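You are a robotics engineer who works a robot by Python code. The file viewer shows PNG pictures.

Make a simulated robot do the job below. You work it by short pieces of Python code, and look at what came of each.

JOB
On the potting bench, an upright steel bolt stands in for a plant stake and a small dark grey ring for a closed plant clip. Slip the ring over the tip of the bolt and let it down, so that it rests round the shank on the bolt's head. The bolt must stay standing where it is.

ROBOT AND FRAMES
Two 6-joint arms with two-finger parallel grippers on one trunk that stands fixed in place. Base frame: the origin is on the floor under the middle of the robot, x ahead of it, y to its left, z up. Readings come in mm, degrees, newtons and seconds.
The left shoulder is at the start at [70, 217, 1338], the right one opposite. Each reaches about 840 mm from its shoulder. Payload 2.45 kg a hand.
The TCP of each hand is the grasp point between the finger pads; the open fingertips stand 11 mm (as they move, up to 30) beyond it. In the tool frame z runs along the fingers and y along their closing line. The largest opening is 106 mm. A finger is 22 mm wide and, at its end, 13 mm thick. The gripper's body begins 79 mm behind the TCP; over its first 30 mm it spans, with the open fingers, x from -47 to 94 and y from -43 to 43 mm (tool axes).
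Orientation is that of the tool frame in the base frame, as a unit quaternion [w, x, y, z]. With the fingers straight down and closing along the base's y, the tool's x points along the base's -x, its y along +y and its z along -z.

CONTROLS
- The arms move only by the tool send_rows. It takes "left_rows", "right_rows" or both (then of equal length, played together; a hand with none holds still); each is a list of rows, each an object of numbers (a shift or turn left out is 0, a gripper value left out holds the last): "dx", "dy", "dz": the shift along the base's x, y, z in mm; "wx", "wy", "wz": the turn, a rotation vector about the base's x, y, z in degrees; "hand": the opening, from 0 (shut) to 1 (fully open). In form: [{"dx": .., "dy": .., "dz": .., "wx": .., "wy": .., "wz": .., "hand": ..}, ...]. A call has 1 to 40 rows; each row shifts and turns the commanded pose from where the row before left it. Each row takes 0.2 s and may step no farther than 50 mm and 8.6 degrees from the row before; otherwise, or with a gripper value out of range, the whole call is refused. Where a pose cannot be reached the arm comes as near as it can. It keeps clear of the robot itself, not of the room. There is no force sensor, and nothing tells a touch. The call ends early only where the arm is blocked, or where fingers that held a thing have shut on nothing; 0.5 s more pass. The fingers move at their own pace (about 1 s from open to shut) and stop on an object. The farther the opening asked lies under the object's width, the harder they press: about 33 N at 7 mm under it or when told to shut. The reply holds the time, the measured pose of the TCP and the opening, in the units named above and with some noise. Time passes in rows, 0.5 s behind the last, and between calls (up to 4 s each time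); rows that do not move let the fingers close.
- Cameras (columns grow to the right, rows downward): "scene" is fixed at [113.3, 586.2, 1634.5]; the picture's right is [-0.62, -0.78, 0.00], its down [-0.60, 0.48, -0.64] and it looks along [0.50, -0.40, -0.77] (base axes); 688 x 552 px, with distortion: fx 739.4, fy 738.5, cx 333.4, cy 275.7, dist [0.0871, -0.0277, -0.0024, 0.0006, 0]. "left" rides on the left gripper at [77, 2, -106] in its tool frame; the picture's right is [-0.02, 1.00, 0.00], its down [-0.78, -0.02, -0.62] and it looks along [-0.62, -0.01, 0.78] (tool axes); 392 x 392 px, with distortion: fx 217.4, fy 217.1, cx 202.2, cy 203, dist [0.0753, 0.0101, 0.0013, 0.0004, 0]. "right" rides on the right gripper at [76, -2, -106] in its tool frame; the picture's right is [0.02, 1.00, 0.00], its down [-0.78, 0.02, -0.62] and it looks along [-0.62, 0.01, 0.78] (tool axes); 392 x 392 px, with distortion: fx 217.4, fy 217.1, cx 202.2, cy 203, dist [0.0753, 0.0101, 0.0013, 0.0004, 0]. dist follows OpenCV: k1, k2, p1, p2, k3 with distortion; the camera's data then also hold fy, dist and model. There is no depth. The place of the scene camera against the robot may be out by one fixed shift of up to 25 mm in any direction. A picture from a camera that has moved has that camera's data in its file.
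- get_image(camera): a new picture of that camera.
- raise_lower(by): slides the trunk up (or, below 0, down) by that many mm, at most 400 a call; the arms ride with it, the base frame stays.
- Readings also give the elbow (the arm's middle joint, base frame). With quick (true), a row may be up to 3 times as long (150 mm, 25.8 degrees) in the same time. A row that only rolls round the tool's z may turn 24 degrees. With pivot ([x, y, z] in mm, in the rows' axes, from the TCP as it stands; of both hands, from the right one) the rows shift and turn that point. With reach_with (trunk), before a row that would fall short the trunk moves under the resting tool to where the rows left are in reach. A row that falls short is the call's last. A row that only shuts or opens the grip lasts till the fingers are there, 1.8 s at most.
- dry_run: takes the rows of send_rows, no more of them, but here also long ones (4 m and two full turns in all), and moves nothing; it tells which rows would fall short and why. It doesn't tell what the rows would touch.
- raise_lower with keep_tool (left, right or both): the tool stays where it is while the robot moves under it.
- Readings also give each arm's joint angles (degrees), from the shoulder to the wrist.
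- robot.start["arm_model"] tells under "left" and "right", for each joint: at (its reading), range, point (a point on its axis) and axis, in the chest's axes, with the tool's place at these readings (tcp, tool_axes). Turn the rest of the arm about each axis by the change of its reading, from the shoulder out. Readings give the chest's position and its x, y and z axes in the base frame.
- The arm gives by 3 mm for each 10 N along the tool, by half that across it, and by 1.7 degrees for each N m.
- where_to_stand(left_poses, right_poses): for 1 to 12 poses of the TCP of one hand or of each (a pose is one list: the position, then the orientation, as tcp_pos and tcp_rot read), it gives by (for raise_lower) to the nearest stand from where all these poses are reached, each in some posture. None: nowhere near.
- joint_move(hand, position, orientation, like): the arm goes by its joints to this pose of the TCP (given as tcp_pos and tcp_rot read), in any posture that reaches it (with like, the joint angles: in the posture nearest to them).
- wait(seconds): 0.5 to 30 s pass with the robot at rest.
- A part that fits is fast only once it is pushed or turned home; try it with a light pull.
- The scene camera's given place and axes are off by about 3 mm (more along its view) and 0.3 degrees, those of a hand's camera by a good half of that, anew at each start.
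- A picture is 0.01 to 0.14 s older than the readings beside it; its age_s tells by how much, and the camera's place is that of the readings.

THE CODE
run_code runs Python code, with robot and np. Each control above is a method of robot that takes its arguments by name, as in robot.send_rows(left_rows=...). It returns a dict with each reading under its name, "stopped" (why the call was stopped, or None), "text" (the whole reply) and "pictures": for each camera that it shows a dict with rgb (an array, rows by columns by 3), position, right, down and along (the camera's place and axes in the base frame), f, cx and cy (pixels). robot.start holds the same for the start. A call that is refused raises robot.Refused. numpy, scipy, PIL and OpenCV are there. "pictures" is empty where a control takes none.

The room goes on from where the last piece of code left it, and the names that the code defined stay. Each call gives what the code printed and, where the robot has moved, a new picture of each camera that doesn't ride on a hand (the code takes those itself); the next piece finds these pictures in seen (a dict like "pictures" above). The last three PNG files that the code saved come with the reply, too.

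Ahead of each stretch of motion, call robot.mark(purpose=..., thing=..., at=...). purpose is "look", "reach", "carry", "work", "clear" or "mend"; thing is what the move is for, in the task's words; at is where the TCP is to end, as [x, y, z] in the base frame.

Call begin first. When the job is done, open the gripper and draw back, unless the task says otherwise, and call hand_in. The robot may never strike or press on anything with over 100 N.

Request:
begin()

```text
The code runs in /workdir/runs/start0.
t: 0.0
left_tcp_pos: [641.0, 216.3, 1092.1]
left_tcp_rot: [0.0, -0.001, 1.0, 0.0]
left_finger_gap: 105.9
left_joint angles: [56.1, 0.0, 0.0, 60.0, 0.0, -115.9, 0.0]
left_elbow: [333.8, 215.7, 1196.2]
right_tcp_pos: [641.7, -217.7, 1025.1]
right_tcp_rot: [0.0, 0.001, 1.0, 0.001]
right_finger_gap: 106.1
right_joint angles: [51.2, 0.0, 0.0, 56.9, 0.0, -107.9, 0.0]
right_elbow: [319.1, -217.5, 1173.5]
trunk travel left (down, up): [-810.0, 130.0]
chest position: [6.6, -0.1, 1337.2]
chest axes: [[1.0, 0.0, -0.0042], [0.0, 1.0, 0.0], [0.0042, 0.0, 1.0]]
at 0 s; pictures: scene
```

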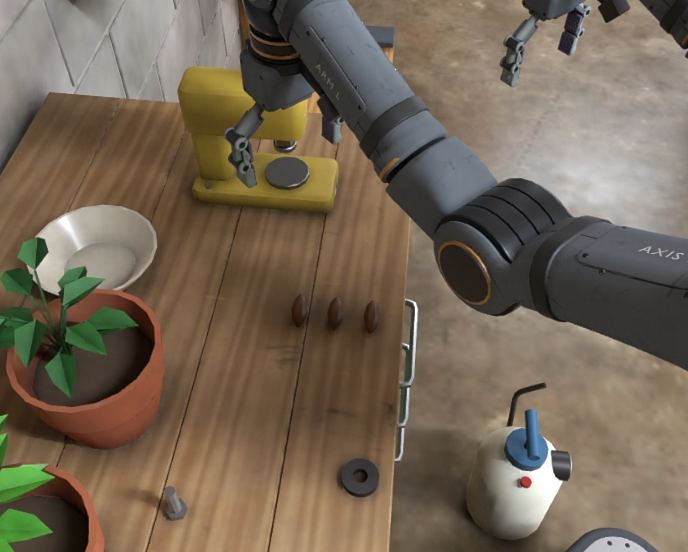

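```python
import cv2
from PIL import Image
print(robot.start.keys())
print(robot.start['arm_model'])
P={}
for c in ['scene','left','right']:
    r=robot.get_image(camera=c)
    P[c]=r['pictures'][c]
    print({k:v for k,v in P[c].items() if k!='rgb'})
Image.fromarray(P['left']['rgb']).resize((784,784),Image.LANCZOS).save('l.png')
Image.fromarray(P['right']['rgb']).resize((784,784),Image.LANCZOS).save('r.png')
Image.fromarray(P['scene']['rgb'][430:552,130:420]).resize((290*4,122*4),Image.LANCZOS).save('s.png')
```

```text
dict_keys(['stopped', 'text', 't', 'left_tcp_pos', 'left_tcp_rot', 'left_finger_gap', 'left_joint angles', 'left_elbow', 'right_tcp_pos', 'right_tcp_rot', 'right_finger_gap', 'right_joint angles', 'right_elbow', 'trunk travel left (down, up)', 'chest position', 'chest axes', 'pictures', 'arm_model'])
{'left': {'at': [56.06, -0.02, 0.0, 60.03, -0.04, -115.92, -0.04], 'range': [[-66.0, 170.0], [-23.0, 147.0], [0.0, 0.0], [2.0, 144.0], [-164.0, 164.0], [-115.0, 55.0], [-172.0, 172.0]], 'point': [[64.4, 147.6, 0.7], [64.4, 216.6, 0.7], [138.6, 216.6, -48.8], [328.4, 216.5, -139.8], [434.0, 216.5, -120.5], [630.4, 216.5, -23.2], [630.8, 216.5, -78.2]], 'axis': [[0.0, -1.0, 0.0], [0.5548, 0.0, 0.832], [0.0, 0.0, 0.0], [-0.0003, -1.0, 0.0002], [-0.8962, 0.0002, -0.4436], [0.0, -1.0, -0.0005], [-0.0074, -0.0005, 1.0]], 'slides': [False, False, False, False, False, False, False], 'tcp': [632.0, 216.6, -240.2], 'tool_axes': [[-1.0, 0.0007, -0.0074], [0.0007, 1.0, 0.0005], [0.0074, 0.0005, -1.0]]}, 'right': {'at': [51.15, 0.0, 0.0, 56.92, 0.0, -107.89, 0.0], 'range': [[-66.0, 170.0], [-23.0, 147.0], [0.0, 0.0], [2.0, 144.0], [-164.0, 164.0], [-115.0, 55.0], [-172.0, 172.0]], 'point': [[64.4, -147.7, 0.7], [64.4, -216.7, 0.7], [134.1, -216.7, -55.0], [315.4, -216.7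, -161.9], [422.6, -216.7, -157.5], [630.8, -216.7, -88.7], [631.2, -216.7, -143.7]], 'axis': [[0.0, -1.0, 0.0], [-0.624, 0.0, -0.7814], [0.0, 0.0, 0.0], [0.0, -1.0, 0.0], [0.9494, 0.0, 0.3141], [0.0, -1.0, 0.0], [0.0074, 0.0, -1.0]], 'slides': [False, False, False, False, False, False, False], 'tcp': [632.4, -216.7, -305.7], 'tool_axes': [[-1.0, 0.0, -0.0074], [0.0, 1.0, 0.0], [0.0074, 0.0, -1.0]]}}
{'position': array([ 113.3,  586.2, 1634.5]), 'right': array([-0.6236, -0.7818,  0.    ]), 'down': array([-0.6006,  0.4791, -0.6401]), 'along': array([ 0.5004, -0.3992, -0.7683]), 'f': 739.4, 'cx': 333.4, 'cy': 275.7, 'fy': 738.5, 'dist': array([ 0.0871, -0.0277, -0.0024,  0.0006,  0.    ]), 'model': 'radial', 'age_s': 0.043}
{'position': array([ 563.9,  219. , 1197.4]), 'right': array([2.220e-02, 9.998e-01, 5.000e-04]), 'down': array([ 0.7837, -0.0176,  0.6209]), 'along': array([ 0.6207, -0.0134, -0.7839]), 'f': 217.4, 'cx': 202.2, 'cy': 203.0, 'fy': 217.1, 'dist': array([0.0753, 0.0101, 0.0013, 0.0004, 0.    ]), 'model': 'radial', 'age_s': 0.042}
{'position': array([ 564.5, -219.2, 1132.8]), 'right': array([-0.0201,  0.9998, -0.0013]), 'down': array([0.783 , 0.0165, 0.6218]), 'along': array([ 0.6217,  0.0115, -0.7832]), 'f': 217.4, 'cx': 202.2, 'cy': 203.0, 'fy': 217.1, 'dist': array([0.0753, 0.0101, 0.0013, 0.0004, 0.    ]), 'model': 'radial', 'age_s': 0.015}
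at 0 s; pictures: l.png, r.png, s.png
```

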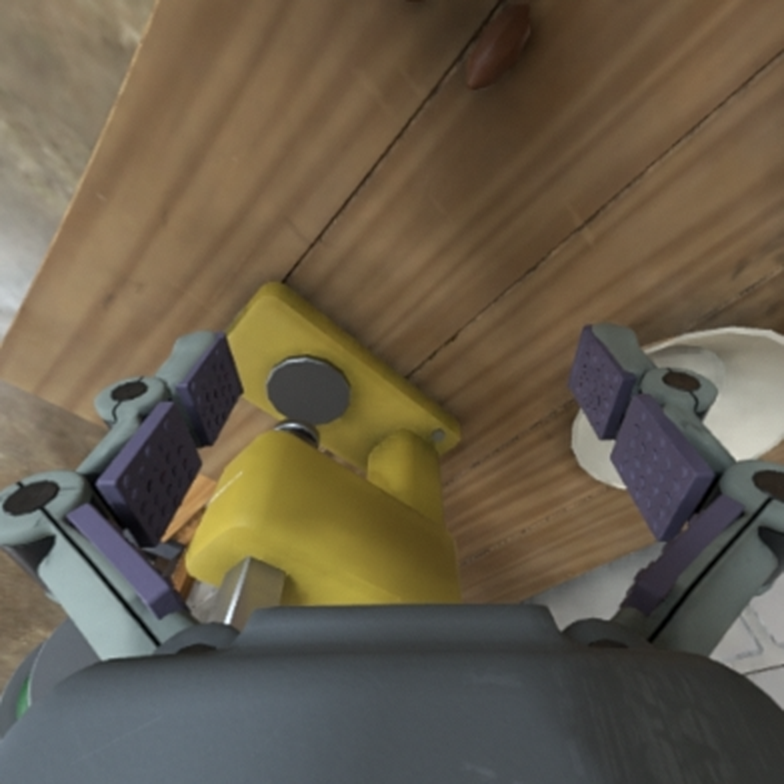

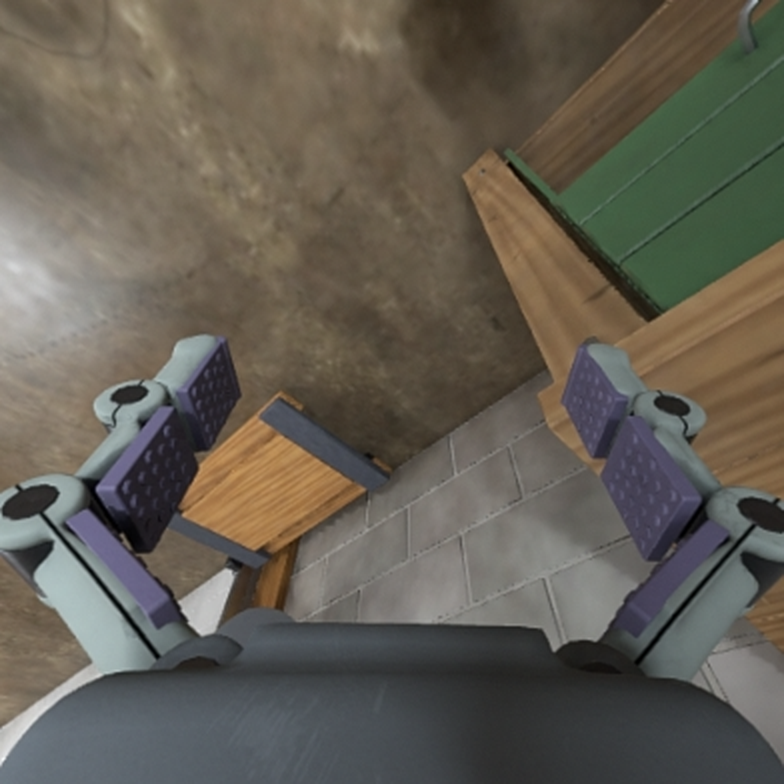

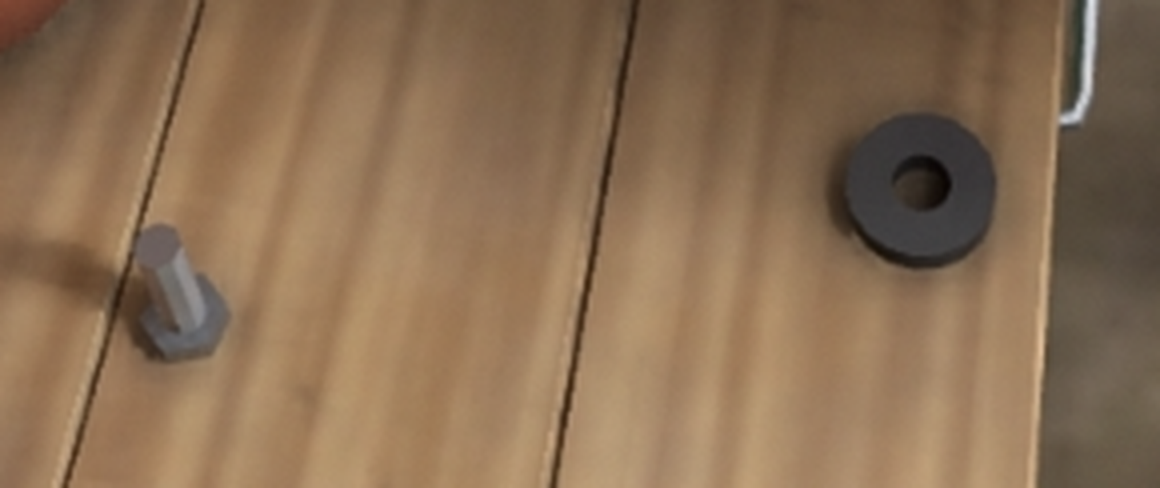

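```python
def ray(p,u,v):
    K=np.array([[p['f'],0,p['cx']],[0,p['fy'],p['cy']],[0,0,1]])
    x,y=cv2.undistortPointsIter(np.array([[[u,v]]],float),K,np.array(p['dist']),None,None,(3,100,1e-10))[0,0]
    d=x*np.array(p['right'])+y*np.array(p['down'])+np.array(p['along'])
    return np.array(p['position'],float),d/np.linalg.norm(d)
def onz(p,u,v,z):
    o,d=ray(p,u,v); return o+d*(z-o[2])/d[2]
def tri(*rs):
    A=sum(np.eye(3)-np.outer(d,d) for o,d in rs); b=sum((np.eye(3)-np.outer(d,d))@o for o,d in rs)
    X=np.linalg.solve(A,b); return X,[round(float(np.linalg.norm(np.cross(X-o,d))),2) for o,d in rs]
def proj(p,X):
    X=np.atleast_2d(np.array(X,float))-p['position']
    R=np.array([p['right'],p['down'],p['along']])
    K=np.array([[p['f'],0,p['cx']],[0,p['fy'],p['cy']],[0,0,1]])
    return cv2.projectPoints((X@R.T).reshape(-1,1,3),np.zeros(3),np.zeros(3),K,np.array(p['dist']))[0].reshape(-1,2)
np.set_printoptions(precision=2,suppress=True)
S=P['scene'];L=P['left']
for n,a,b in [('plate',(287,171),(154,194.5)),('seed',(299,310),(249.5,22)),('screw',(209,185),(218.5,218)),('gapend',(326,213),(143,140)),('gap2',(242,207),(204,188))]:
    print(n,tri(ray(S,*a),ray(L,*b)))
for z in (800,830,850,870,900):
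    print(z,onz(S,360,476,z+10),onz(S,176,510,z+5),onz(S,169.6,491,z+45))
Image.fromarray(S['rgb']).resize((688*2,552*2),Image.LANCZOS).save('s.png')
```

```text
plate (array([779.22, 136.27, 906.23]), [4.17, 4.17])
seed (array([568.55, 270.64, 903.59]), [5.4, 5.4])
screw (array([827.17, 242.45, 908.61]), [0.26, 0.26])
gapend (array([690.17, 134.03, 892.19]), [4.12, 4.12])
gap2 (array([781.45, 218.18, 883.39]), [2.02, 2.02])
800 [390.06 325.33 810.  ] [492.33 514.55 805.  ] [497.25 512.48 845.  ]
830 [379.99 334.83 840.  ] [478.62 517.15 835.  ] [482.66 515.29 875.  ]
850 [373.28 341.15 860.  ] [469.48 518.87 855.  ] [472.94 517.15 895.  ]
870 [366.57 347.48 880.  ] [460.35 520.6  875.  ] [463.21 519.02 915.  ]
900 [356.5  356.97 910.  ] [446.64 523.19 905.  ] [448.62 521.82 945.  ]
at 0 s; pictures: s.png
```

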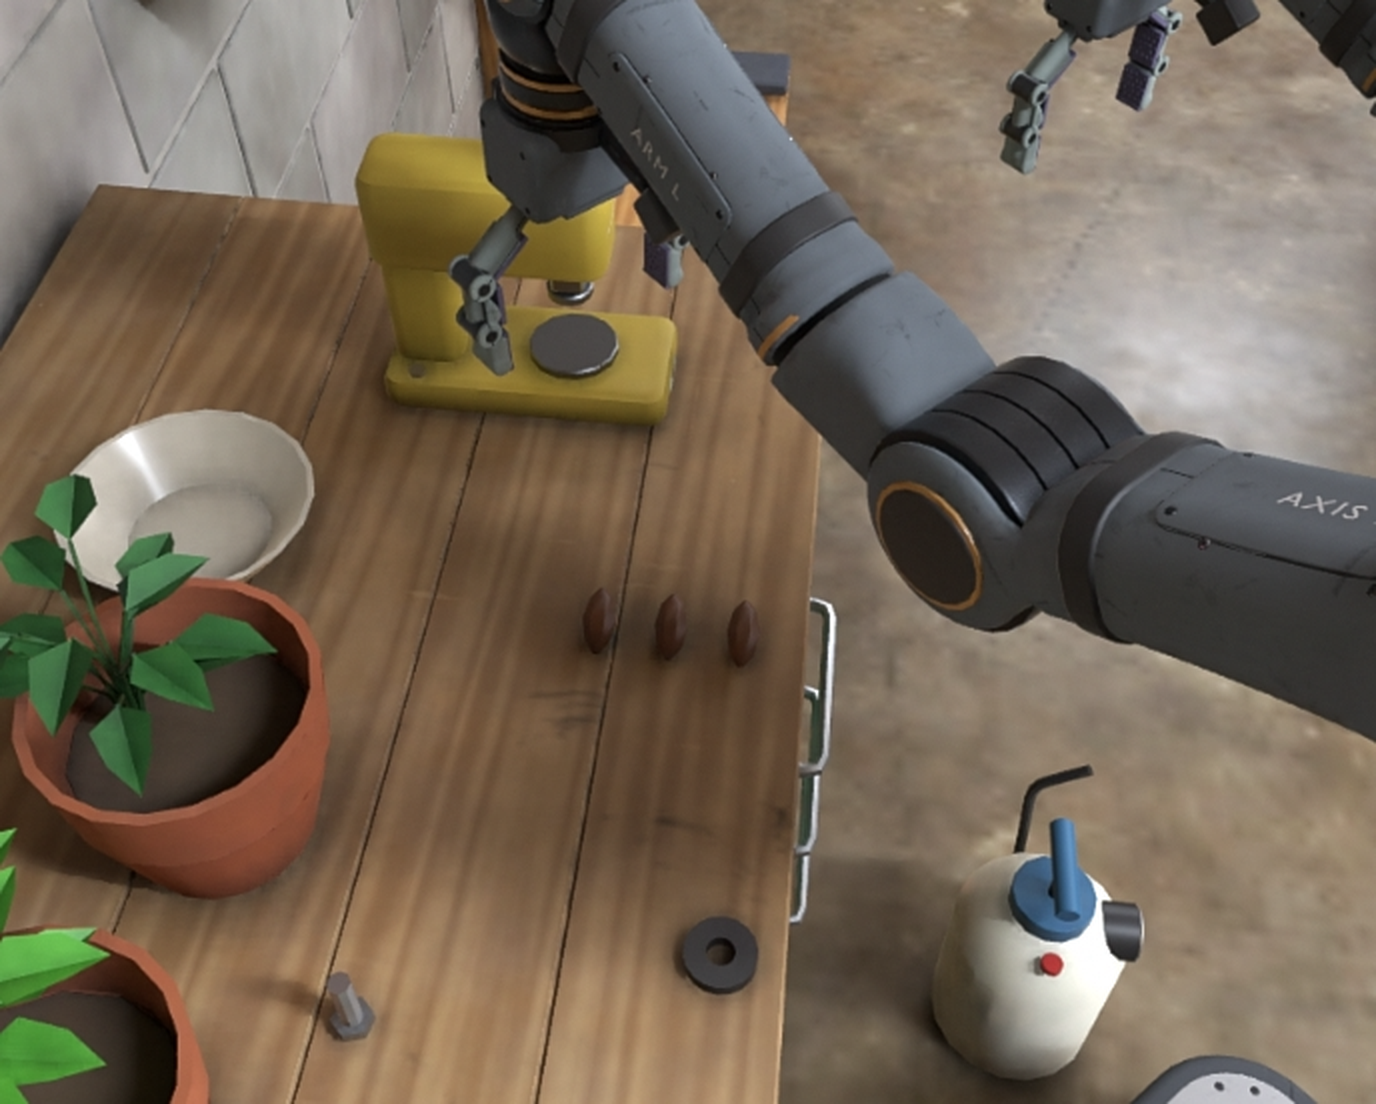

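```python
from scipy.spatial.transform import Rotation as Rot
print(proj(S,[[641,216.3+59,1081],[641,216.3-59,1081],[641.7,-217.7+59,1014],[641.7,-217.7-59,1014]]))
for z in (980,1000,1020):
    print(z,[onz(S,*q,z) for q in [(103,545),(85,487),(50,465),(163,360),(140,395),(90,412)]])
print([onz(S,52,472,z) for z in (1050,1100,1150)],[onz(S,137,325,z) for z in (1050,1100,1150)],[onz(S,70,397,z) for z in (1050,1100,1150)])
print(robot.dry_run(left_rows=[dict(dx=-281,dy=138,dz=-100,wz=50),dict(dz=-90),dict(dz=80),dict(dx=92,dy=168),dict(dz=-70)])['text'])
im=Image.fromarray(S['rgb'][90:200,210:360]).resize((150*7,110*7),Image.LANCZOS).save('s.png')
im=Image.fromarray(S['rgb'][0:110,470:620]).resize((150*7,110*7),Image.LANCZOS).save('s2.png')
```

```text
[[254.98 174.02]
 [338.8  130.74]
 [515.73  75.99]
 [572.72  44.38]]
980 [array([425.25, 594.65, 980.  ]), array([483.79, 583.02, 980.  ]), array([524.18, 598.36, 980.  ]), array([560.82, 457.54, 980.  ]), array([538.5 , 496.74, 980.  ]), array([552.16, 544.26, 980.  ])]
1000 [array([ 415.72,  594.4 , 1000.  ]), array([ 472.47,  583.12, 1000.  ]), array([ 511.62,  597.99, 1000.  ]), array([ 547.15,  461.47, 1000.  ]), array([ 525.5 ,  499.48, 1000.  ]), array([ 538.75,  545.54, 1000.  ])]
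1020 [array([ 406.19,  594.14, 1020.  ]), array([ 461.15,  583.22, 1020.  ]), array([ 499.06,  597.62, 1020.  ]), array([ 533.47,  465.4 , 1020.  ]), array([ 512.51,  502.21, 1020.  ]), array([ 525.34,  546.82, 1020.  ])]
[array([ 473.35,  598.44, 1050.  ]), array([ 442.55,  597.4 , 1100.  ]), array([ 411.75,  596.35, 1150.  ])] [array([ 563.92,  470.3 , 1050.  ]), array([ 525.37,  480.22, 1100.  ]), array([ 486.82,  490.13, 1150.  ])] [array([ 530.23,  555.55, 1050.  ]), array([ 494.57,  558.17, 1100.  ]), array([ 458.9,  560.8, 1150. ])]
left hand would fall short: row 1, 2, 3, 4, 5 (row 1: joint 5 at its end (1 is at the shoulder); short by 328.0 mm and 50.0 degrees; another posture of the arm reaches the last pose; with reach_with the robot looks for a place from which the rows are in reach)
at 0 s; pictures: scene, s.png, s2.png
```

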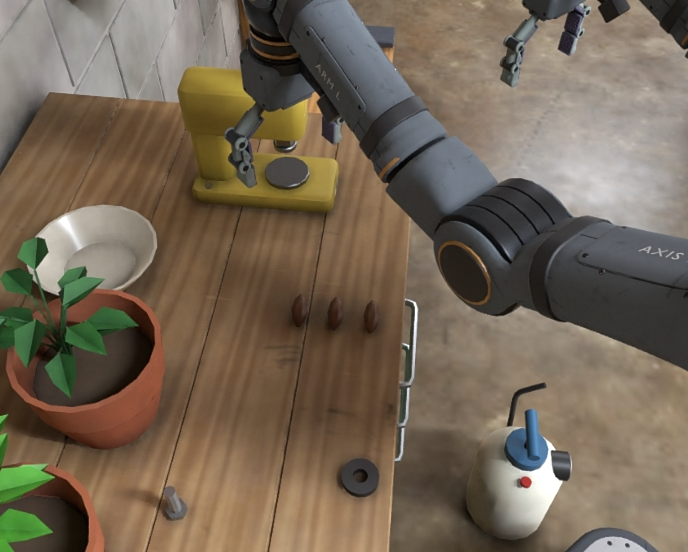

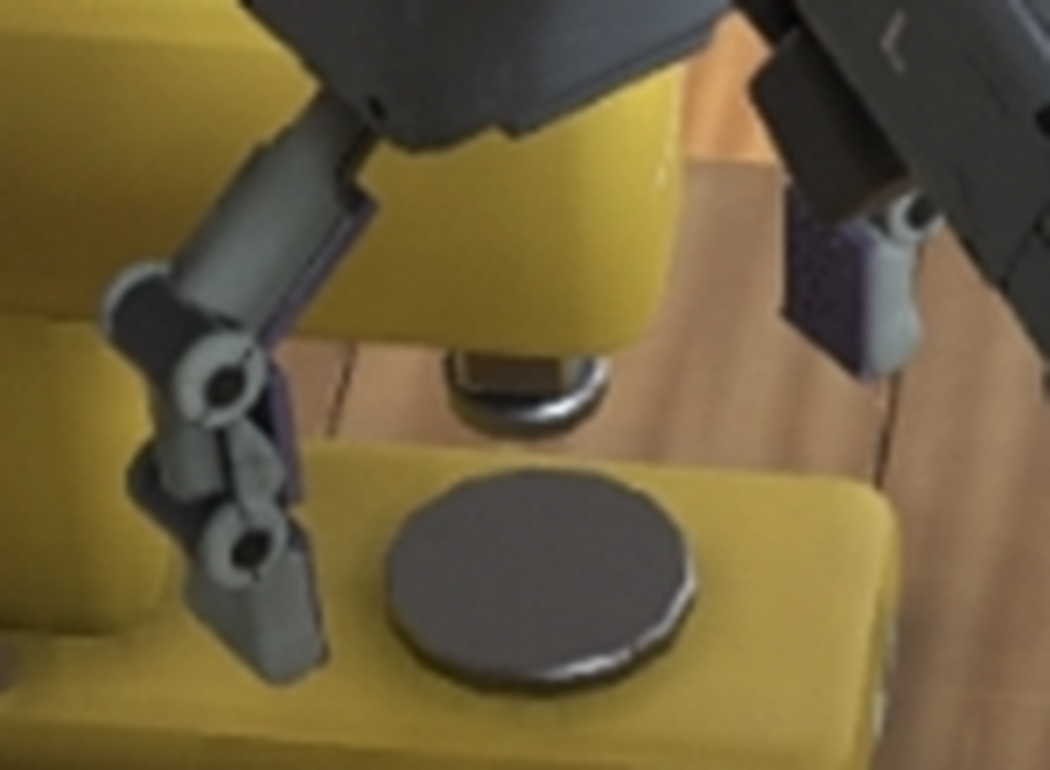

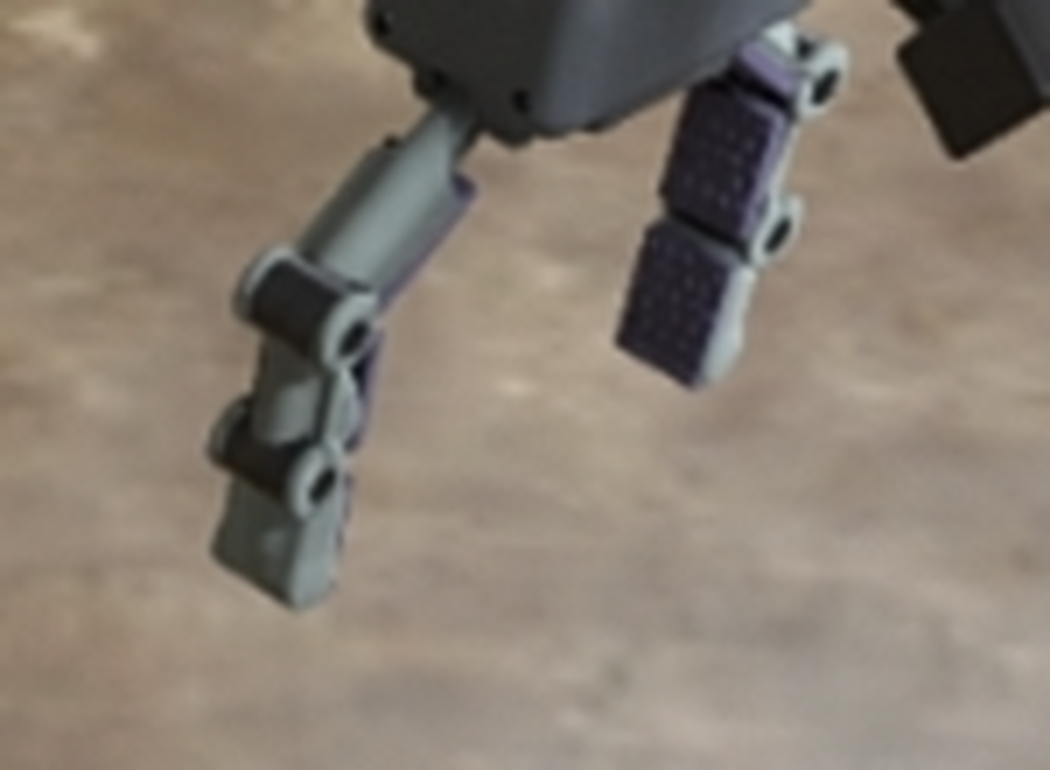

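```python
from scipy.optimize import least_squares
M=robot.start['arm_model']['left']
CA=np.array(robot.start['chest axes']).T; CP=np.array(robot.start['chest position'])
def fk(q,up=0):
    R=np.eye(3);t=np.zeros(3);pts=[]
    for i in range(7):
        a=np.array(M['axis'][i]);p=np.array(M['point'][i])
        pts.append(CA@(R@p+t)+CP+[0,0,up])
        if not a.any(): continue
        Ri=Rot.from_rotvec(a/np.linalg.norm(a)*np.radians(q[i]-M['at'][i])).as_matrix()
        t=R@(p-Ri@p)+t;R=R@Ri
    return CA@(R@np.array(M['tcp'])+t)+CP+[0,0,up],CA@R@np.array(M['tool_axes']).T,np.array(pts)
R0=np.diag([-1.,1,-1])
def Ryaw(y): return Rot.from_euler('z',y,degrees=True).as_matrix()@R0
def ik(p,R,up=0,q0=None):
    q0=np.array(M['at'] if q0 is None else q0)
    def f(q):
        a,b,_=fk(q,up);return np.r_[a-p,300*Rot.from_matrix(b@R.T).as_rotvec(),q[2]]
    s=least_squares(f,q0);return s.x,s.cost
print(fk(robot.start['left_joint angles'])[:2])
for up in (0,60,100,125):
    print('up',up)
    for p in [(360,354,990),(360,354,960),(360,354,910),(452,522,990),(452,522,960),(452,522,920)]:
        q,c=ik(np.array(p),Ryaw(50),up);print(p,q,round(c,2),fk(q,up)[2][3])
def quat(R):
    x,y,z,w=Rot.from_matrix(R).as_quat();return [w,x,y,z]
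print(robot.where_to_stand(left_poses=[list(p)+quat(Ryaw(50)) for p in [(360,354,990),(360,354,910),(452,522,990),(452,522,920)]])['text'])
```

```text
(array([ 637.78,  216.58, 1094.58]), array([[-1.,  0.,  0.],
       [ 0.,  1.,  0.],
       [-0.,  0., -1.]]))
up 0
(360, 354, 990) [-16.74  73.03  -0.   123.62  66.82 -85.12  82.11] 0.0 [  74.31  501.14 1245.95]
(360, 354, 960) [-15.56  60.64   0.   120.84  57.11 -90.68  76.54] 0.0 [  60.36  475.88 1189.16]
(360, 354, 910) [-15.17  47.09  -0.   115.09  45.04 -92.4   68.11] 0.0 [  46.54  434.47 1134.33]
(452, 522, 990) [ 12.07  55.81  -0.    82.44  54.73 -97.77  43.7 ] 0.0 [ 134.89  462.66 1180.28]
(452, 522, 960) [ 11.47  52.63   0.    79.69  51.45 -95.13  41.79] 0.0 [ 135.89  453.02 1166.5 ]
(452, 522, 920) [ 11.49  48.25  -0.    75.03  47.   -91.38  38.89] 0.0 [ 139.47  438.52 1149.34]
up 60
(360, 354, 990) [-15.29  51.9    0.   117.55  49.44 -92.39  71.37] 0.0 [  51.12  450.68 1212.69]
(360, 354, 960) [-15.09  44.92   0.   113.77  43.02 -92.15  66.55] 0.0 [  44.68  426.62 1186.46]
(360, 354, 910) [-14.38  35.81   0.   106.4   34.54 -89.07  59.52] 0.0 [  39.73  390.64 1156.52]
(452, 522, 990) [ 11.4   49.35   0.    76.31  48.11 -92.35  39.65] 0.0 [ 138.32  442.28 1213.44]
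(452, 522, 960) [ 11.85  46.07   0.    72.22  44.82 -89.34  37.3 ] 0.0 [ 142.37  430.81 1201.63]
(452, 522, 920) [ 13.32  41.81   0.    65.5   40.65 -84.78  33.88] 0.0 [ 150.9  414.9 1188.6]
up 100
(360, 354, 990) [-15.    42.87  -0.   112.41  41.11 -91.76  65.04] 0.0 [  43.12  418.98 1219.31]
(360, 354, 960) [-14.58  37.43  -0.   107.99  36.03 -89.89  60.82] 0.0 [  40.14  397.38 1201.48]
(360, 354, 910) [-13.22  30.18  -0.    99.52  29.42 -85.05  54.79] 0.0 [  40.96  366.09 1180.42]
(452, 522, 990) [ 12.13  44.98  -0.    70.69  43.75 -88.27  36.48] 0.0 [ 144.14  426.88 1238.05]
(452, 522, 960) [ 13.32  41.81  -0.    65.5   40.65 -84.78  33.88] 0.0 [ 150.9  414.9 1228.6]
(452, 522, 920) [ 16.    37.78  -0.    56.85  36.81 -79.37  30.07] 0.0 [ 164.28  398.81 1219.68]
up 125
(360, 354, 990) [-14.67  38.27   0.   108.76  36.82 -90.27  61.49] 0.0 [  40.46  400.83 1229.12]
(360, 354, 960) [-14.02  33.55   0.   103.93  32.46 -87.7   57.65] 0.0 [  39.64  380.99 1214.85]
(360, 354, 910) [-12.18  27.22   0.    94.72  26.84 -82.04  52.18] 0.0 [  44.11  352.62 1197.71]
(452, 522, 990) [ 13.08  42.33  -0.    66.43  41.16 -85.39  34.33] 0.0 [ 149.61  416.91 1255.03]
(452, 522, 960) [ 14.83  39.26   0.    60.37  38.21 -81.52  31.56] 0.0 [ 158.57  404.83 1247.45]
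(452, 522, 920) [ 18.56  35.38  -0.    49.99  34.57 -75.35  27.37] 0.0 [ 176.27  388.83 1242.04]
by: 0.0
at 0 s; pictures: scene
```

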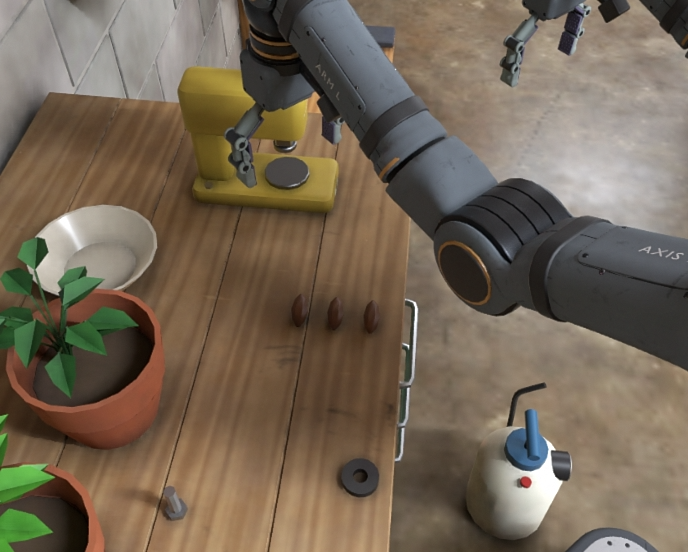

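```python
p0=np.array([641,216.3,1092.1]); p1=np.array([360,350,985.])
def path(ctrl,n=12,tilt=0,yaw=50):
    out=[]
    for i in range(n+1):
        s=i/n
        p=(1-s)**2*p0+2*s*(1-s)*np.array(ctrl)+s*s*p1
        R=Rot.from_euler('y',-tilt*np.sin(np.pi*s),degrees=True).as_matrix()@Ryaw(yaw*s)
        out.append((p,R))
    return out
for ctrl,tilt in [((p0+p1)/2,0),((520,330,1000),0),((540,310,990),0),((p0+p1)/2,12),((520,310,1010),6)]:
    q=None;Q=[]
    for p,R in path(ctrl,tilt=tilt):
        q,c=ik(p,R,0,q);Q.append(q)
    Q=np.array(Q);print(ctrl,tilt,Q[:,5],np.abs(np.diff(Q,axis=0)).max(0))
```

```text
[ 500.5   283.15 1038.55] 0 [-114.99 -118.48 -121.15 -123.2  -124.68 -125.55 -125.71 -124.98 -123.05
 -119.52 -113.74 -104.63  -88.89] [10.62 17.26  0.    9.56 10.58 15.74 10.89]
(520, 330, 1000) 0 [-114.99 -117.22 -118.85 -120.03 -120.8  -121.13 -120.96 -120.14 -118.47
 -115.59 -110.92 -103.3   -88.89] [10.41 16.88  0.    8.15 10.62 14.41 12.12]
(540, 310, 990) 0 [-114.99 -116.5  -117.71 -118.67 -119.41 -119.9  -120.06 -119.74 -118.7
 -116.53 -112.47 -105.    -88.89] [11.5  19.5   0.    6.92 12.79 16.1  13.22]
[ 500.5   283.15 1038.55] 12 [-114.99 -117.33 -118.24 -118.29 -117.77 -116.8  -115.37 -113.44 -110.86
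 -107.49 -103.11  -97.31  -88.89] [ 8.5  11.49  0.   13.94  7.98  8.42  8.38]
(520, 310, 1010) 6 [-114.99 -116.89 -117.93 -118.41 -118.46 -118.13 -117.41 -116.2  -114.34
 -111.57 -107.39 -100.83  -88.89] [ 9.02 15.14  0.   10.51  9.95 11.94 10.6 ]
at 0 s; pictures: none, as the robot has not moved
```

```python
qa=np.array(robot.start['left_joint angles']);qb,_=ik(p1,Ryaw(50))
for s in np.linspace(0,1,11):
    p,R,pts=fk(qa+(qb-qa)*s);print(round(s,1),p,R[:,2],pts[3],pts[5])
def rows_from(poses,hand=None):
    rows=[]
    for i,((a,Ra),(b,Rb)) in enumerate(zip(poses[:-1],poses[1:])):
        d=b-a;w=Rot.from_matrix(Rb@Ra.T).as_rotvec(degrees=True)
        r=dict(dx=d[0],dy=d[1],dz=d[2],wx=w[0],wy=w[1],wz=w[2]);r={k:float(v) for k,v in r.items()}
        if hand is not None: r['hand']=float(hand[i] if hasattr(hand,'__len__') else hand)
        rows.append(r)
    return rows
def path2(ctrl,tilt,tx,n=14,yaw=50):
    out=[]
    for i in range(n+1):
        s=i/n
        p=(1-s)**2*p0+2*s*(1-s)*np.array(ctrl)+s*s*p1
        b=6.75*s*(1-s)**2
        R=Rot.from_rotvec([tx*b,-tilt*b,0],degrees=True).as_matrix()@Ryaw(yaw*s)
        out.append((p,R))
    return out
for ctrl,tilt,tx in [((540,320,1010),10,5),((540,320,1010),12,8),((540,340,1010),10,10),((560,340,1000),8,8)]:
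    q=None;Q=[]
    for p,R in path2(ctrl,tilt,tx):
        q,c=ik(p,R,0,q);Q.append(q)
    Q=np.array(Q);print(ctrl,tilt,Q[:,5],np.abs(np.diff(Q,axis=0)).max(0))
```

```text
0.0 [ 637.78  216.58 1094.58] [ 0.  0. -1.] [ 334.51  216.5  1196.2 ] [ 636.98  216.57 1311.59]
0.1 [ 625.2   265.76 1061.02] [ 0.04 -0.02 -1.  ] [ 313.3   251.65 1165.9 ] [ 616.51  270.18 1277.81]
0.2 [ 606.2   311.29 1035.  ] [ 0.08 -0.02 -1.  ] [ 285.92  286.3  1141.73] [ 589.14  315.46 1251.29]
0.3 [ 582.68  350.72 1016.77] [ 0.11 -0.   -0.99] [ 254.04  319.98 1124.96] [ 557.82  351.4  1232.35]
0.4 [ 556.47  381.77 1005.62] [ 0.14  0.02 -0.99] [ 219.62  352.21 1116.42] [ 525.18  377.45 1220.32]
0.5 [528.99 402.69 999.93] [ 0.16  0.04 -0.99] [ 184.72  382.54 1116.41] [ 493.27  393.53 1213.78]
0.6 [500.83 412.42 997.51] [ 0.17  0.06 -0.98] [ 151.44  410.54 1124.76] [ 463.33  399.98 1210.89]
0.7 [471.56 410.79 996.06] [ 0.17  0.06 -0.98] [ 121.74  435.83 1140.76] [ 435.73  397.58 1209.68]
0.8 [439.76 398.6  993.77] [ 0.14  0.05 -0.99] [  97.36  458.05 1163.29] [ 410.07  387.48 1208.45]
0.9 [403.33 377.52 989.88] [ 0.08  0.03 -1.  ] [  79.72  476.89 1190.8 ] [ 385.29  371.08 1206.04]
1.0 [360. 350. 985.] [-0.  0. -1.] [  69.79  492.08 1221.49] [ 360.03  350.01 1202.01]
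(540, 320, 1010) 10 [-114.99 -115.16 -114.75 -114.4  -114.33 -114.57 -115.03 -115.54 -115.91
 -115.86 -115.1  -113.19 -109.48 -102.71  -88.89] [ 9.9  16.2   0.   12.2  10.36 13.82 10.92]
(540, 320, 1010) 12 [-114.99 -114.77 -113.86 -113.09 -112.8  -113.04 -113.68 -114.51 -115.21
 -115.47 -114.93 -113.14 -109.49 -102.71  -88.89] [ 9.86 16.24  0.   13.36 10.51 13.82 10.9 ]
(540, 340, 1010) 10 [-114.99 -115.06 -114.45 -113.93 -113.81 -114.14 -114.81 -115.57 -116.13
 -116.15 -115.27 -113.11 -109.1  -102.16  -88.89] [ 9.68 15.42  0.   12.2   9.9  13.27 10.87]
(560, 340, 1000) 8 [-114.99 -114.81 -114.27 -113.86 -113.78 -114.06 -114.61 -115.27 -115.8
 -115.94 -115.33 -113.53 -109.87 -103.05  -88.89] [10.46 16.86  0.    9.99 10.97 14.16 11.79]
at 0 s; pictures: none, as the robot has not moved
```

```python
def path3(ctrl,tilt,tx,n=14,yaw=50):
    out=[]
    for i in range(n+1):
        t=i/n; s=0.5*t+0.5*np.sin(np.pi/2*t)
        s=0.6*s+0.4*(3*t*t-2*t**3)
        p=(1-s)**2*p0+2*s*(1-s)*np.array(ctrl)+s*s*p1
        b=4*s*(1-s)
        R=Rot.from_rotvec([tx*b,-tilt*b,0],degrees=True).as_matrix()@Ryaw(yaw*s)
        out.append((p,R))
    return out
PP=path3((540,325,1005),14,6)
q=None;Q=[]
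for p,R in PP:
    q,c=ik(p,R,0,q);Q.append(q)
Q=np.array(Q);print(Q[:,5],np.abs(np.diff(Q,axis=0)).max(0))
rows=rows_from(PP,hand=0.62)
print(max(np.linalg.norm([r['wx'],r['wy'],r['wz']]) for r in rows),max(np.linalg.norm([r['dx'],r['dy'],r['dz']]) for r in rows))
print(robot.dry_run(left_rows=rows)['text'])
```

```text
[-114.99 -115.29 -114.84 -113.91 -112.78 -111.66 -110.65 -109.68 -108.53
 -106.87 -104.43 -101.12  -97.08  -92.75  -88.89] [ 6.56  7.6   0.   10.03  7.96  4.33  8.74]
5.050416278389521 29.41460644633121
every row is in reach
at 0 s; pictures: scene
```

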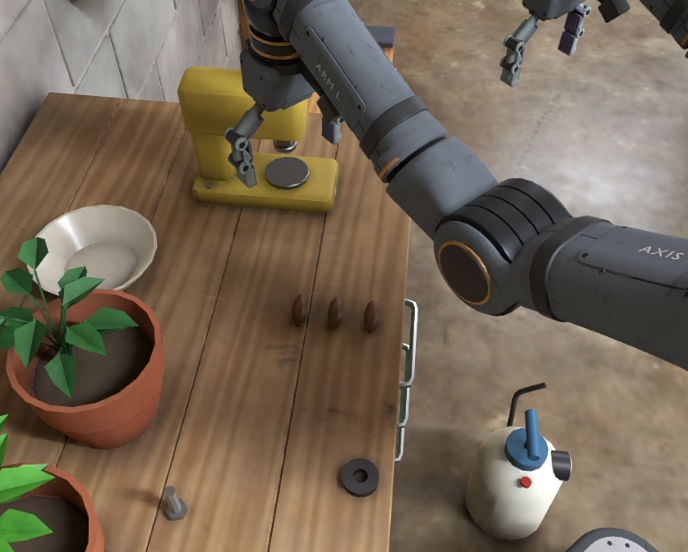

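```python
robot.mark(purpose='reach',thing='small dark grey ring',at=p1.tolist())
r=robot.send_rows(left_rows=rows);print(r['text'])
cmd=p1.copy()
H=[]
def snap(name='l.png'):
    g=robot.get_image(camera='left');p=g['pictures']['left'];p['g']={k:v for k,v in g.items() if k!='pictures'};H.append(p)
    Image.fromarray(p['rgb']).resize((1176,1176),Image.BICUBIC).save(name);print(len(H)-1,p['position'],p['along']);return p
snap()
```

```text
t: 4.5
left_tcp_pos: [358.4, 348.6, 985.2]
left_tcp_rot: [0.0, -0.422, 0.906, 0.0]
left_finger_gap: 65.9
left_joint angles: [-16.8, 71.1, 0.0, 124.7, 64.9, -86.3, 82.6]
left_elbow: [68.6, 497.2, 1238.7]
right_tcp_pos: [640.7, -215.2, 1026.4]
right_tcp_rot: [0.0, 0.001, 1.0, 0.0]
right_finger_gap: 106.1
right_joint angles: [51.6, 0.0, 0.0, 56.0, 0.0, -107.5, 0.0]
right_elbow: [324.8, -220.1, 1173.9]
left joints allow a turn about the tool's z of: [250.0, -90.0]
trunk travel left (down, up): [-810.0, 130.0]
chest position: [5.0, 0.8, 1337.2]
chest axes: [[1.0, 0.0, -0.0029], [0.0, 1.0, -0.001], [0.0029, 0.001, 1.0]]
0 [ 309.1  292.6 1092.9] [ 0.41  0.47 -0.78]
at 4 s; pictures: scene, l.png
```

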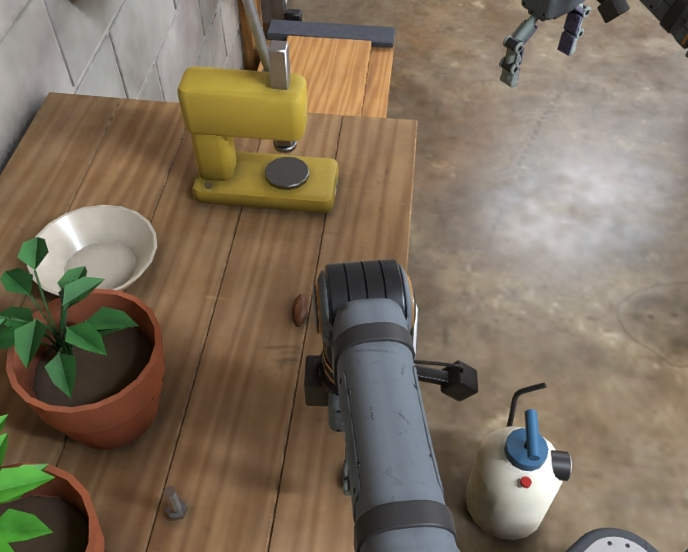

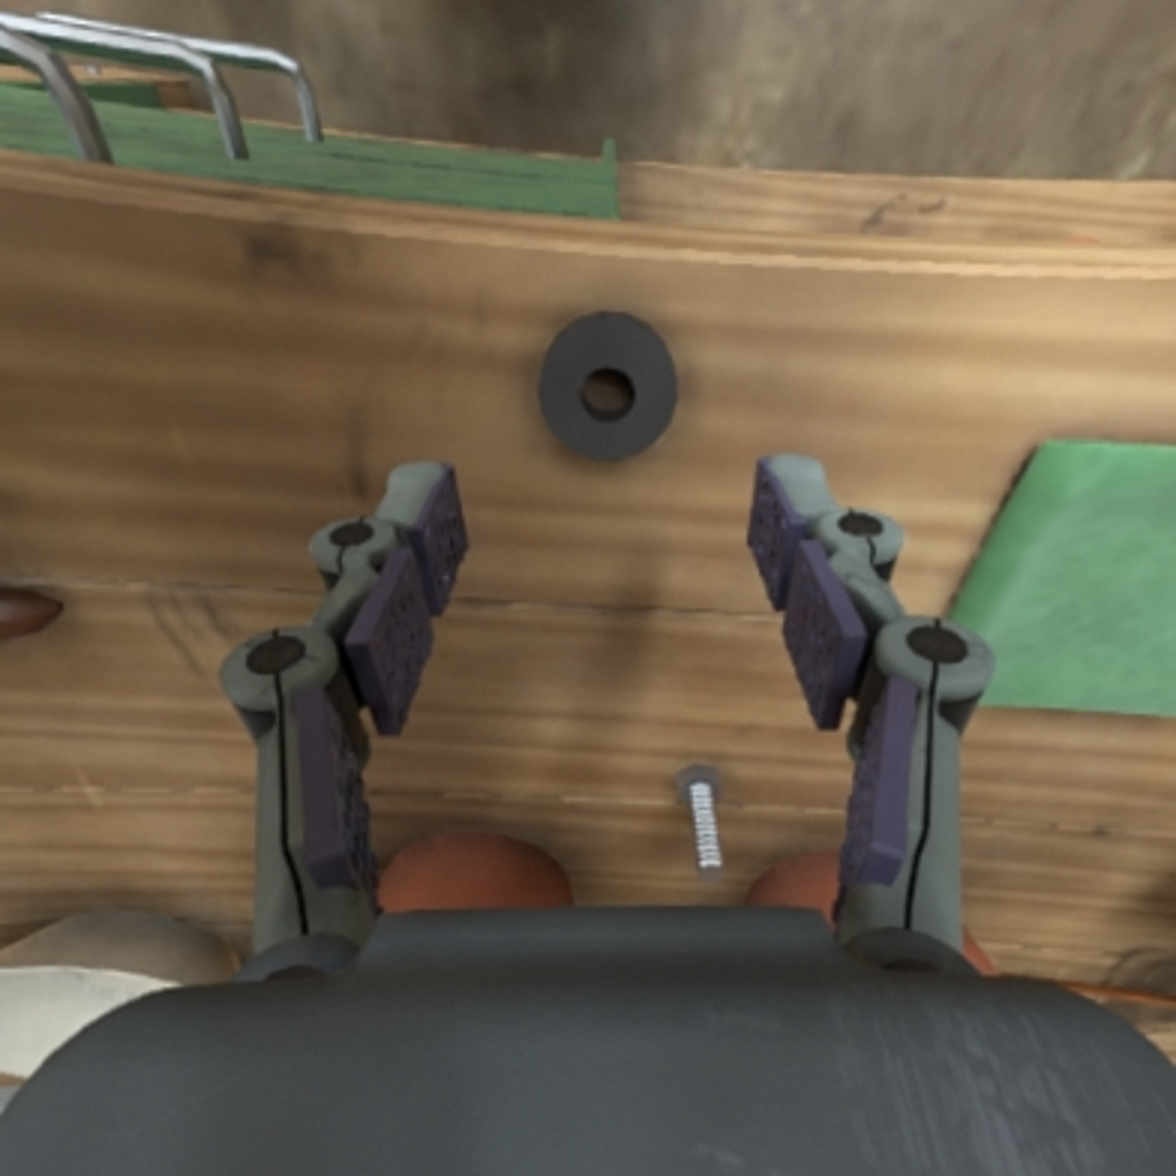

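```python
def up(u,k): return (u+0.5)/k-0.5
pairs=[('plate',(287,171.5),L,(154,194.5)),('seed',(299,310),L,(249.5,22)),('screw',(209,185),L,(218.5,218)),
('ring',(130+up(921,4),430+up(183,4)),H[0],(up(607.5,3),up(394,3))),('tip',(130+up(158,4),430+up(245,4)),H[0],(up(711,3),up(872,3))),('head',(130+up(187,4),430+up(318,4)),H[0],(up(699,3),up(787,3)))]
known=[((563.6,52),[641.7,-270.7,1014]),((327.9,139.7),[641,163.3,1081])]
def f(s):
    S2=dict(S);S2['position']=S['position']+s;e=[]
    for n,a,p,b in pairs:
        (o1,d1),(o2,d2)=ray(S2,*a),ray(p,*b);c=np.cross(d1,d2);e.append((o1-o2)@c/np.linalg.norm(c))
    for a,X in known: e+=list(0.7*(proj(S2,X)[0]-a))
    return np.r_[e,s/15]
s=least_squares(f,np.zeros(3));print(s.x,s.fun)
S2=dict(S);S2['position']=S['position']+s.x
for n,a,p,b in pairs: print(n,tri(ray(S2,*a),ray(p,*b)))
def crop(p,u,v,w,name,k=None):
    k=k or 1000//(2*w);u=int(u);v=int(v)
    Image.fromarray(p['rgb']).crop((u-w,v-w,u+w,v+w)).resize((2*w*k,2*w*k),Image.BICUBIC).save(name);print(name,'origin',u-w,v-w,'k',k)
crop(H[0],202,130,35,'a.png');crop(H[0],234,275,30,'b.png');crop(S,174,503,25,'c.png')
```

```text
[ -4.92 -10.49   6.14] [ 1.9   0.61 -0.94  0.38  0.84 -0.55 -1.63 -0.75 -2.   -0.81 -0.33 -0.7
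  0.41]
plate (array([749.42, 145.67, 942.57]), [0.95, 0.95])
seed (array([565.05, 265.23, 913.61]), [0.3, 0.3])
screw (array([804.82, 240.45, 932.79]), [0.47, 0.47])
ring (array([354.64, 343.63, 908.25]), [0.19, 0.19])
tip (array([445.72, 511.35, 946.88]), [0.42, 0.42])
head (array([445.3 , 511.37, 905.18]), [0.28, 0.28])
a.png origin 167 95 k 14
b.png origin 204 245 k 16
c.png origin 149 478 k 20
at 4 s; pictures: a.png, b.png, c.png
```

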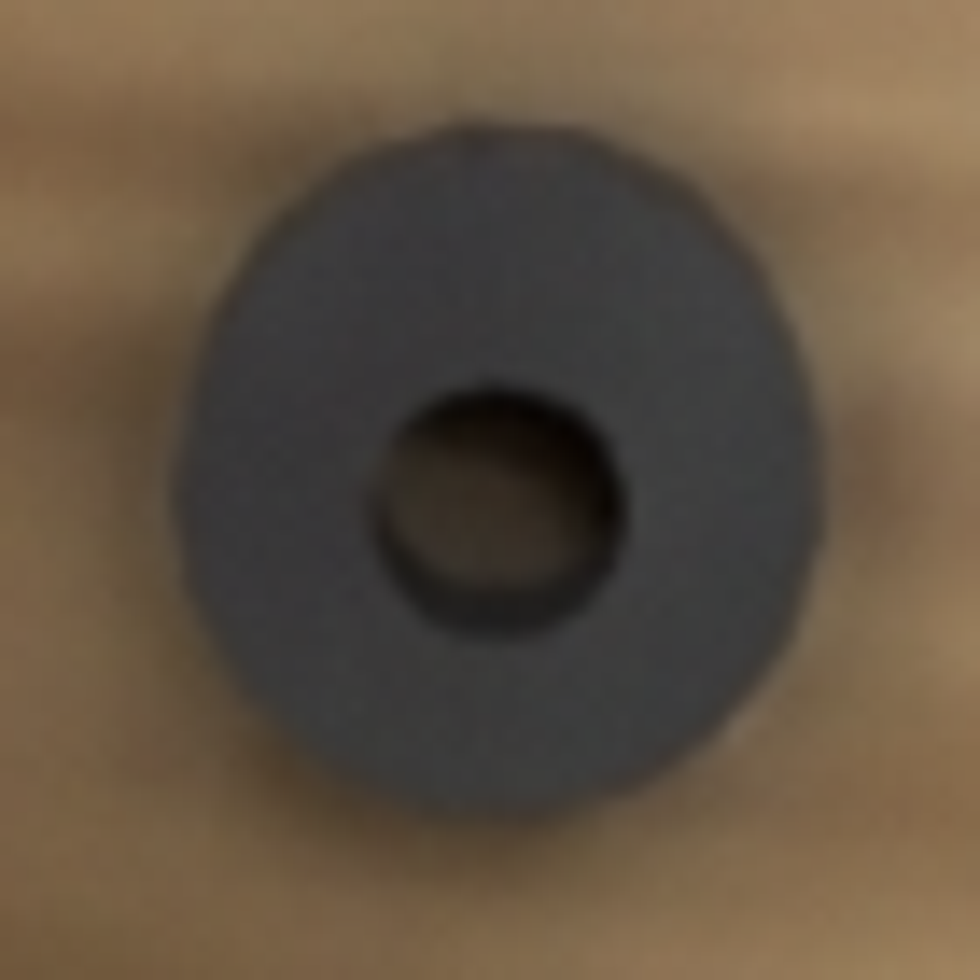

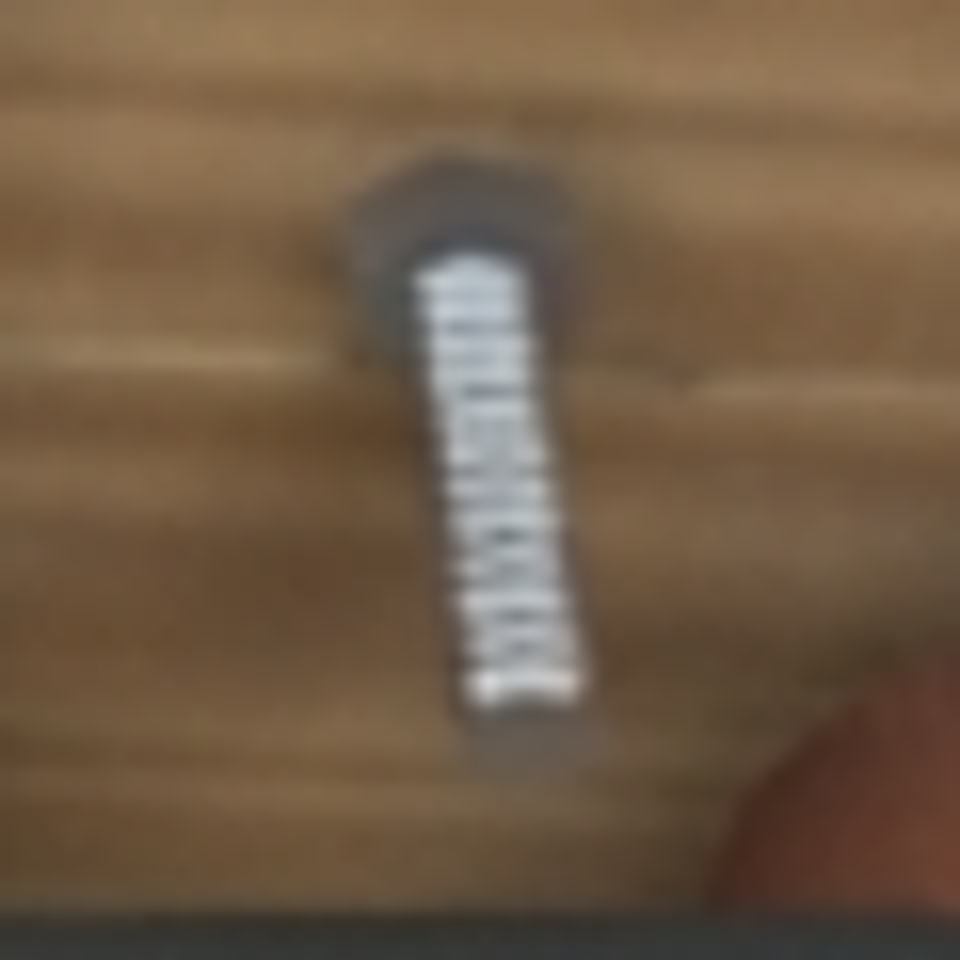

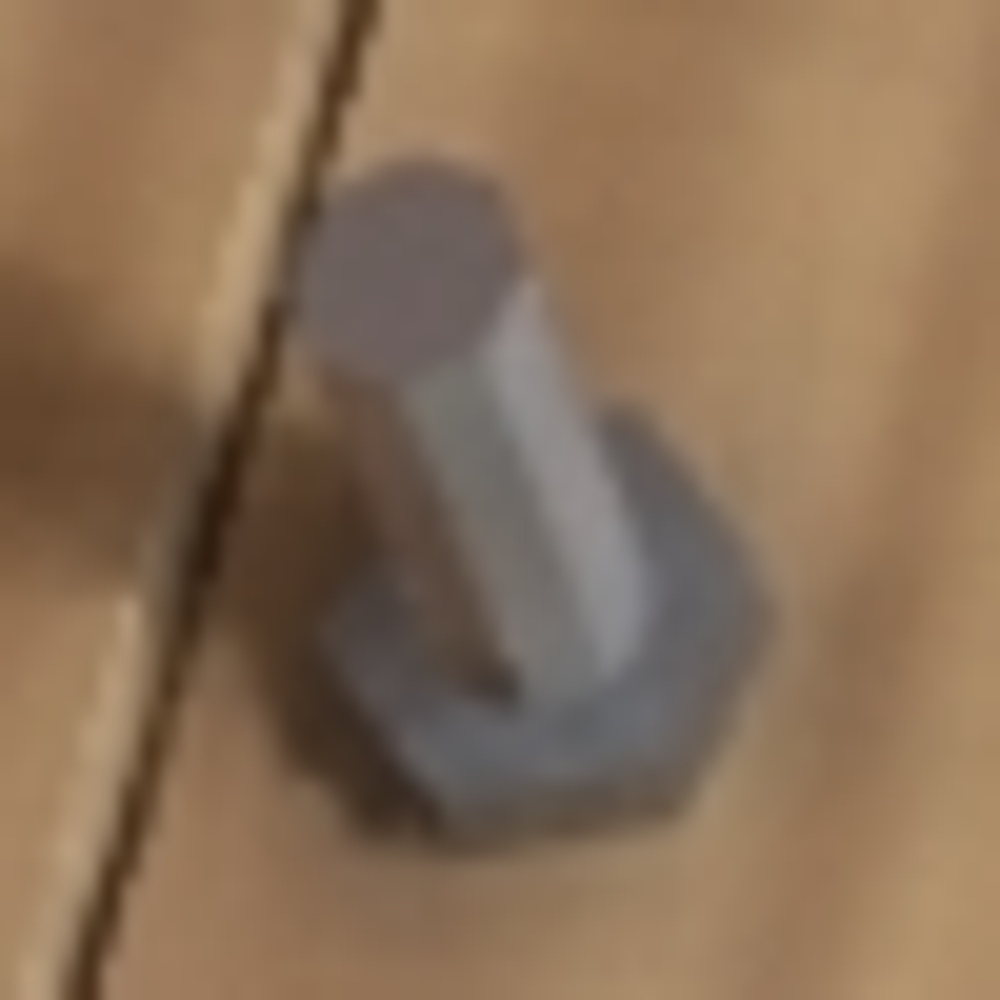

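```python
def toolpose(g):
    w,x,y,z=g['left_tcp_rot'];return np.array(g['left_tcp_pos']),Rot.from_quat([x,y,z,w]).as_matrix()
print(H[0]['g'].keys())
tp,tR=toolpose(H[0]['g'] if 'left_tcp_pos' in H[0]['g'] else r)
T=dict(H[0]);T['position']=tR.T@(H[0]['position']-tp)
for k in('right','down','along'):T[k]=tR.T@H[0][k]
print(T['position'],T['right'],T['down'],T['along'])
def pairfit(a,b,gap):
    s=least_squares(lambda X:np.r_[proj(T,X+[0,-gap/2,0])[0]-a,proj(T,X+[0,gap/2,0])[0]-b],np.array([0,0,10.]));return s.x,s.fun
print(pairfit(up(np.array([224,334]),2),up(np.array([587,326]),2),106))
print(pairfit(up(np.array([242,391]),2),up(np.array([569,383]),2),106))
print(pairfit(up(np.array([454,466]),3),up(np.array([757,460]),3),65.9))
print(pairfit(up(np.array([468,543]),3),up(np.array([748,538]),3),65.9))
crop(H[0],145,175,35,'a.png');crop(H[0],260,175,35,'b.png');crop(S,360,477,25,'c.png')
for pts in [[(174,490),(826,480)],[(368,510),(629,510)],[(497,380),(497,642)]]:
    A=[onz(H[0],167+up(u,14),95+up(v,14),908) for u,v in pts];print(np.linalg.norm(A[0]-A[1]),(A[0]+A[1])/2)
```

```text
dict_keys(['stopped', 'text', 'taken'])
[  74.59    1.71 -107.7 ] [-0.02  1.    0.  ] [-0.78 -0.02 -0.62] [-0.62 -0.02  0.78]
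(array([11.91, -0.11,  7.04]), array([-0.  , -0.21,  0.01,  0.21]))
(array([-9.08, -0.53,  7.67]), array([-0.01, -0.57,  0.01,  0.56]))
(array([10.73, -0.55, 24.  ]), array([ 0.  ,  0.03, -0.  , -0.03]))
(array([-8.51, -0.42, 23.06]), array([ 0.  ,  0.03, -0.  , -0.03]))
a.png origin 110 140 k 14
b.png origin 225 140 k 14
c.png origin 335 452 k 20
39.56720465442144 [353.49 342.57 908.  ]
15.932850490977463 [354.51 343.63 908.  ]
15.997154371456478 [354.77 343.79 908.  ]
at 4 s; pictures: a.png, b.png, c.png
```

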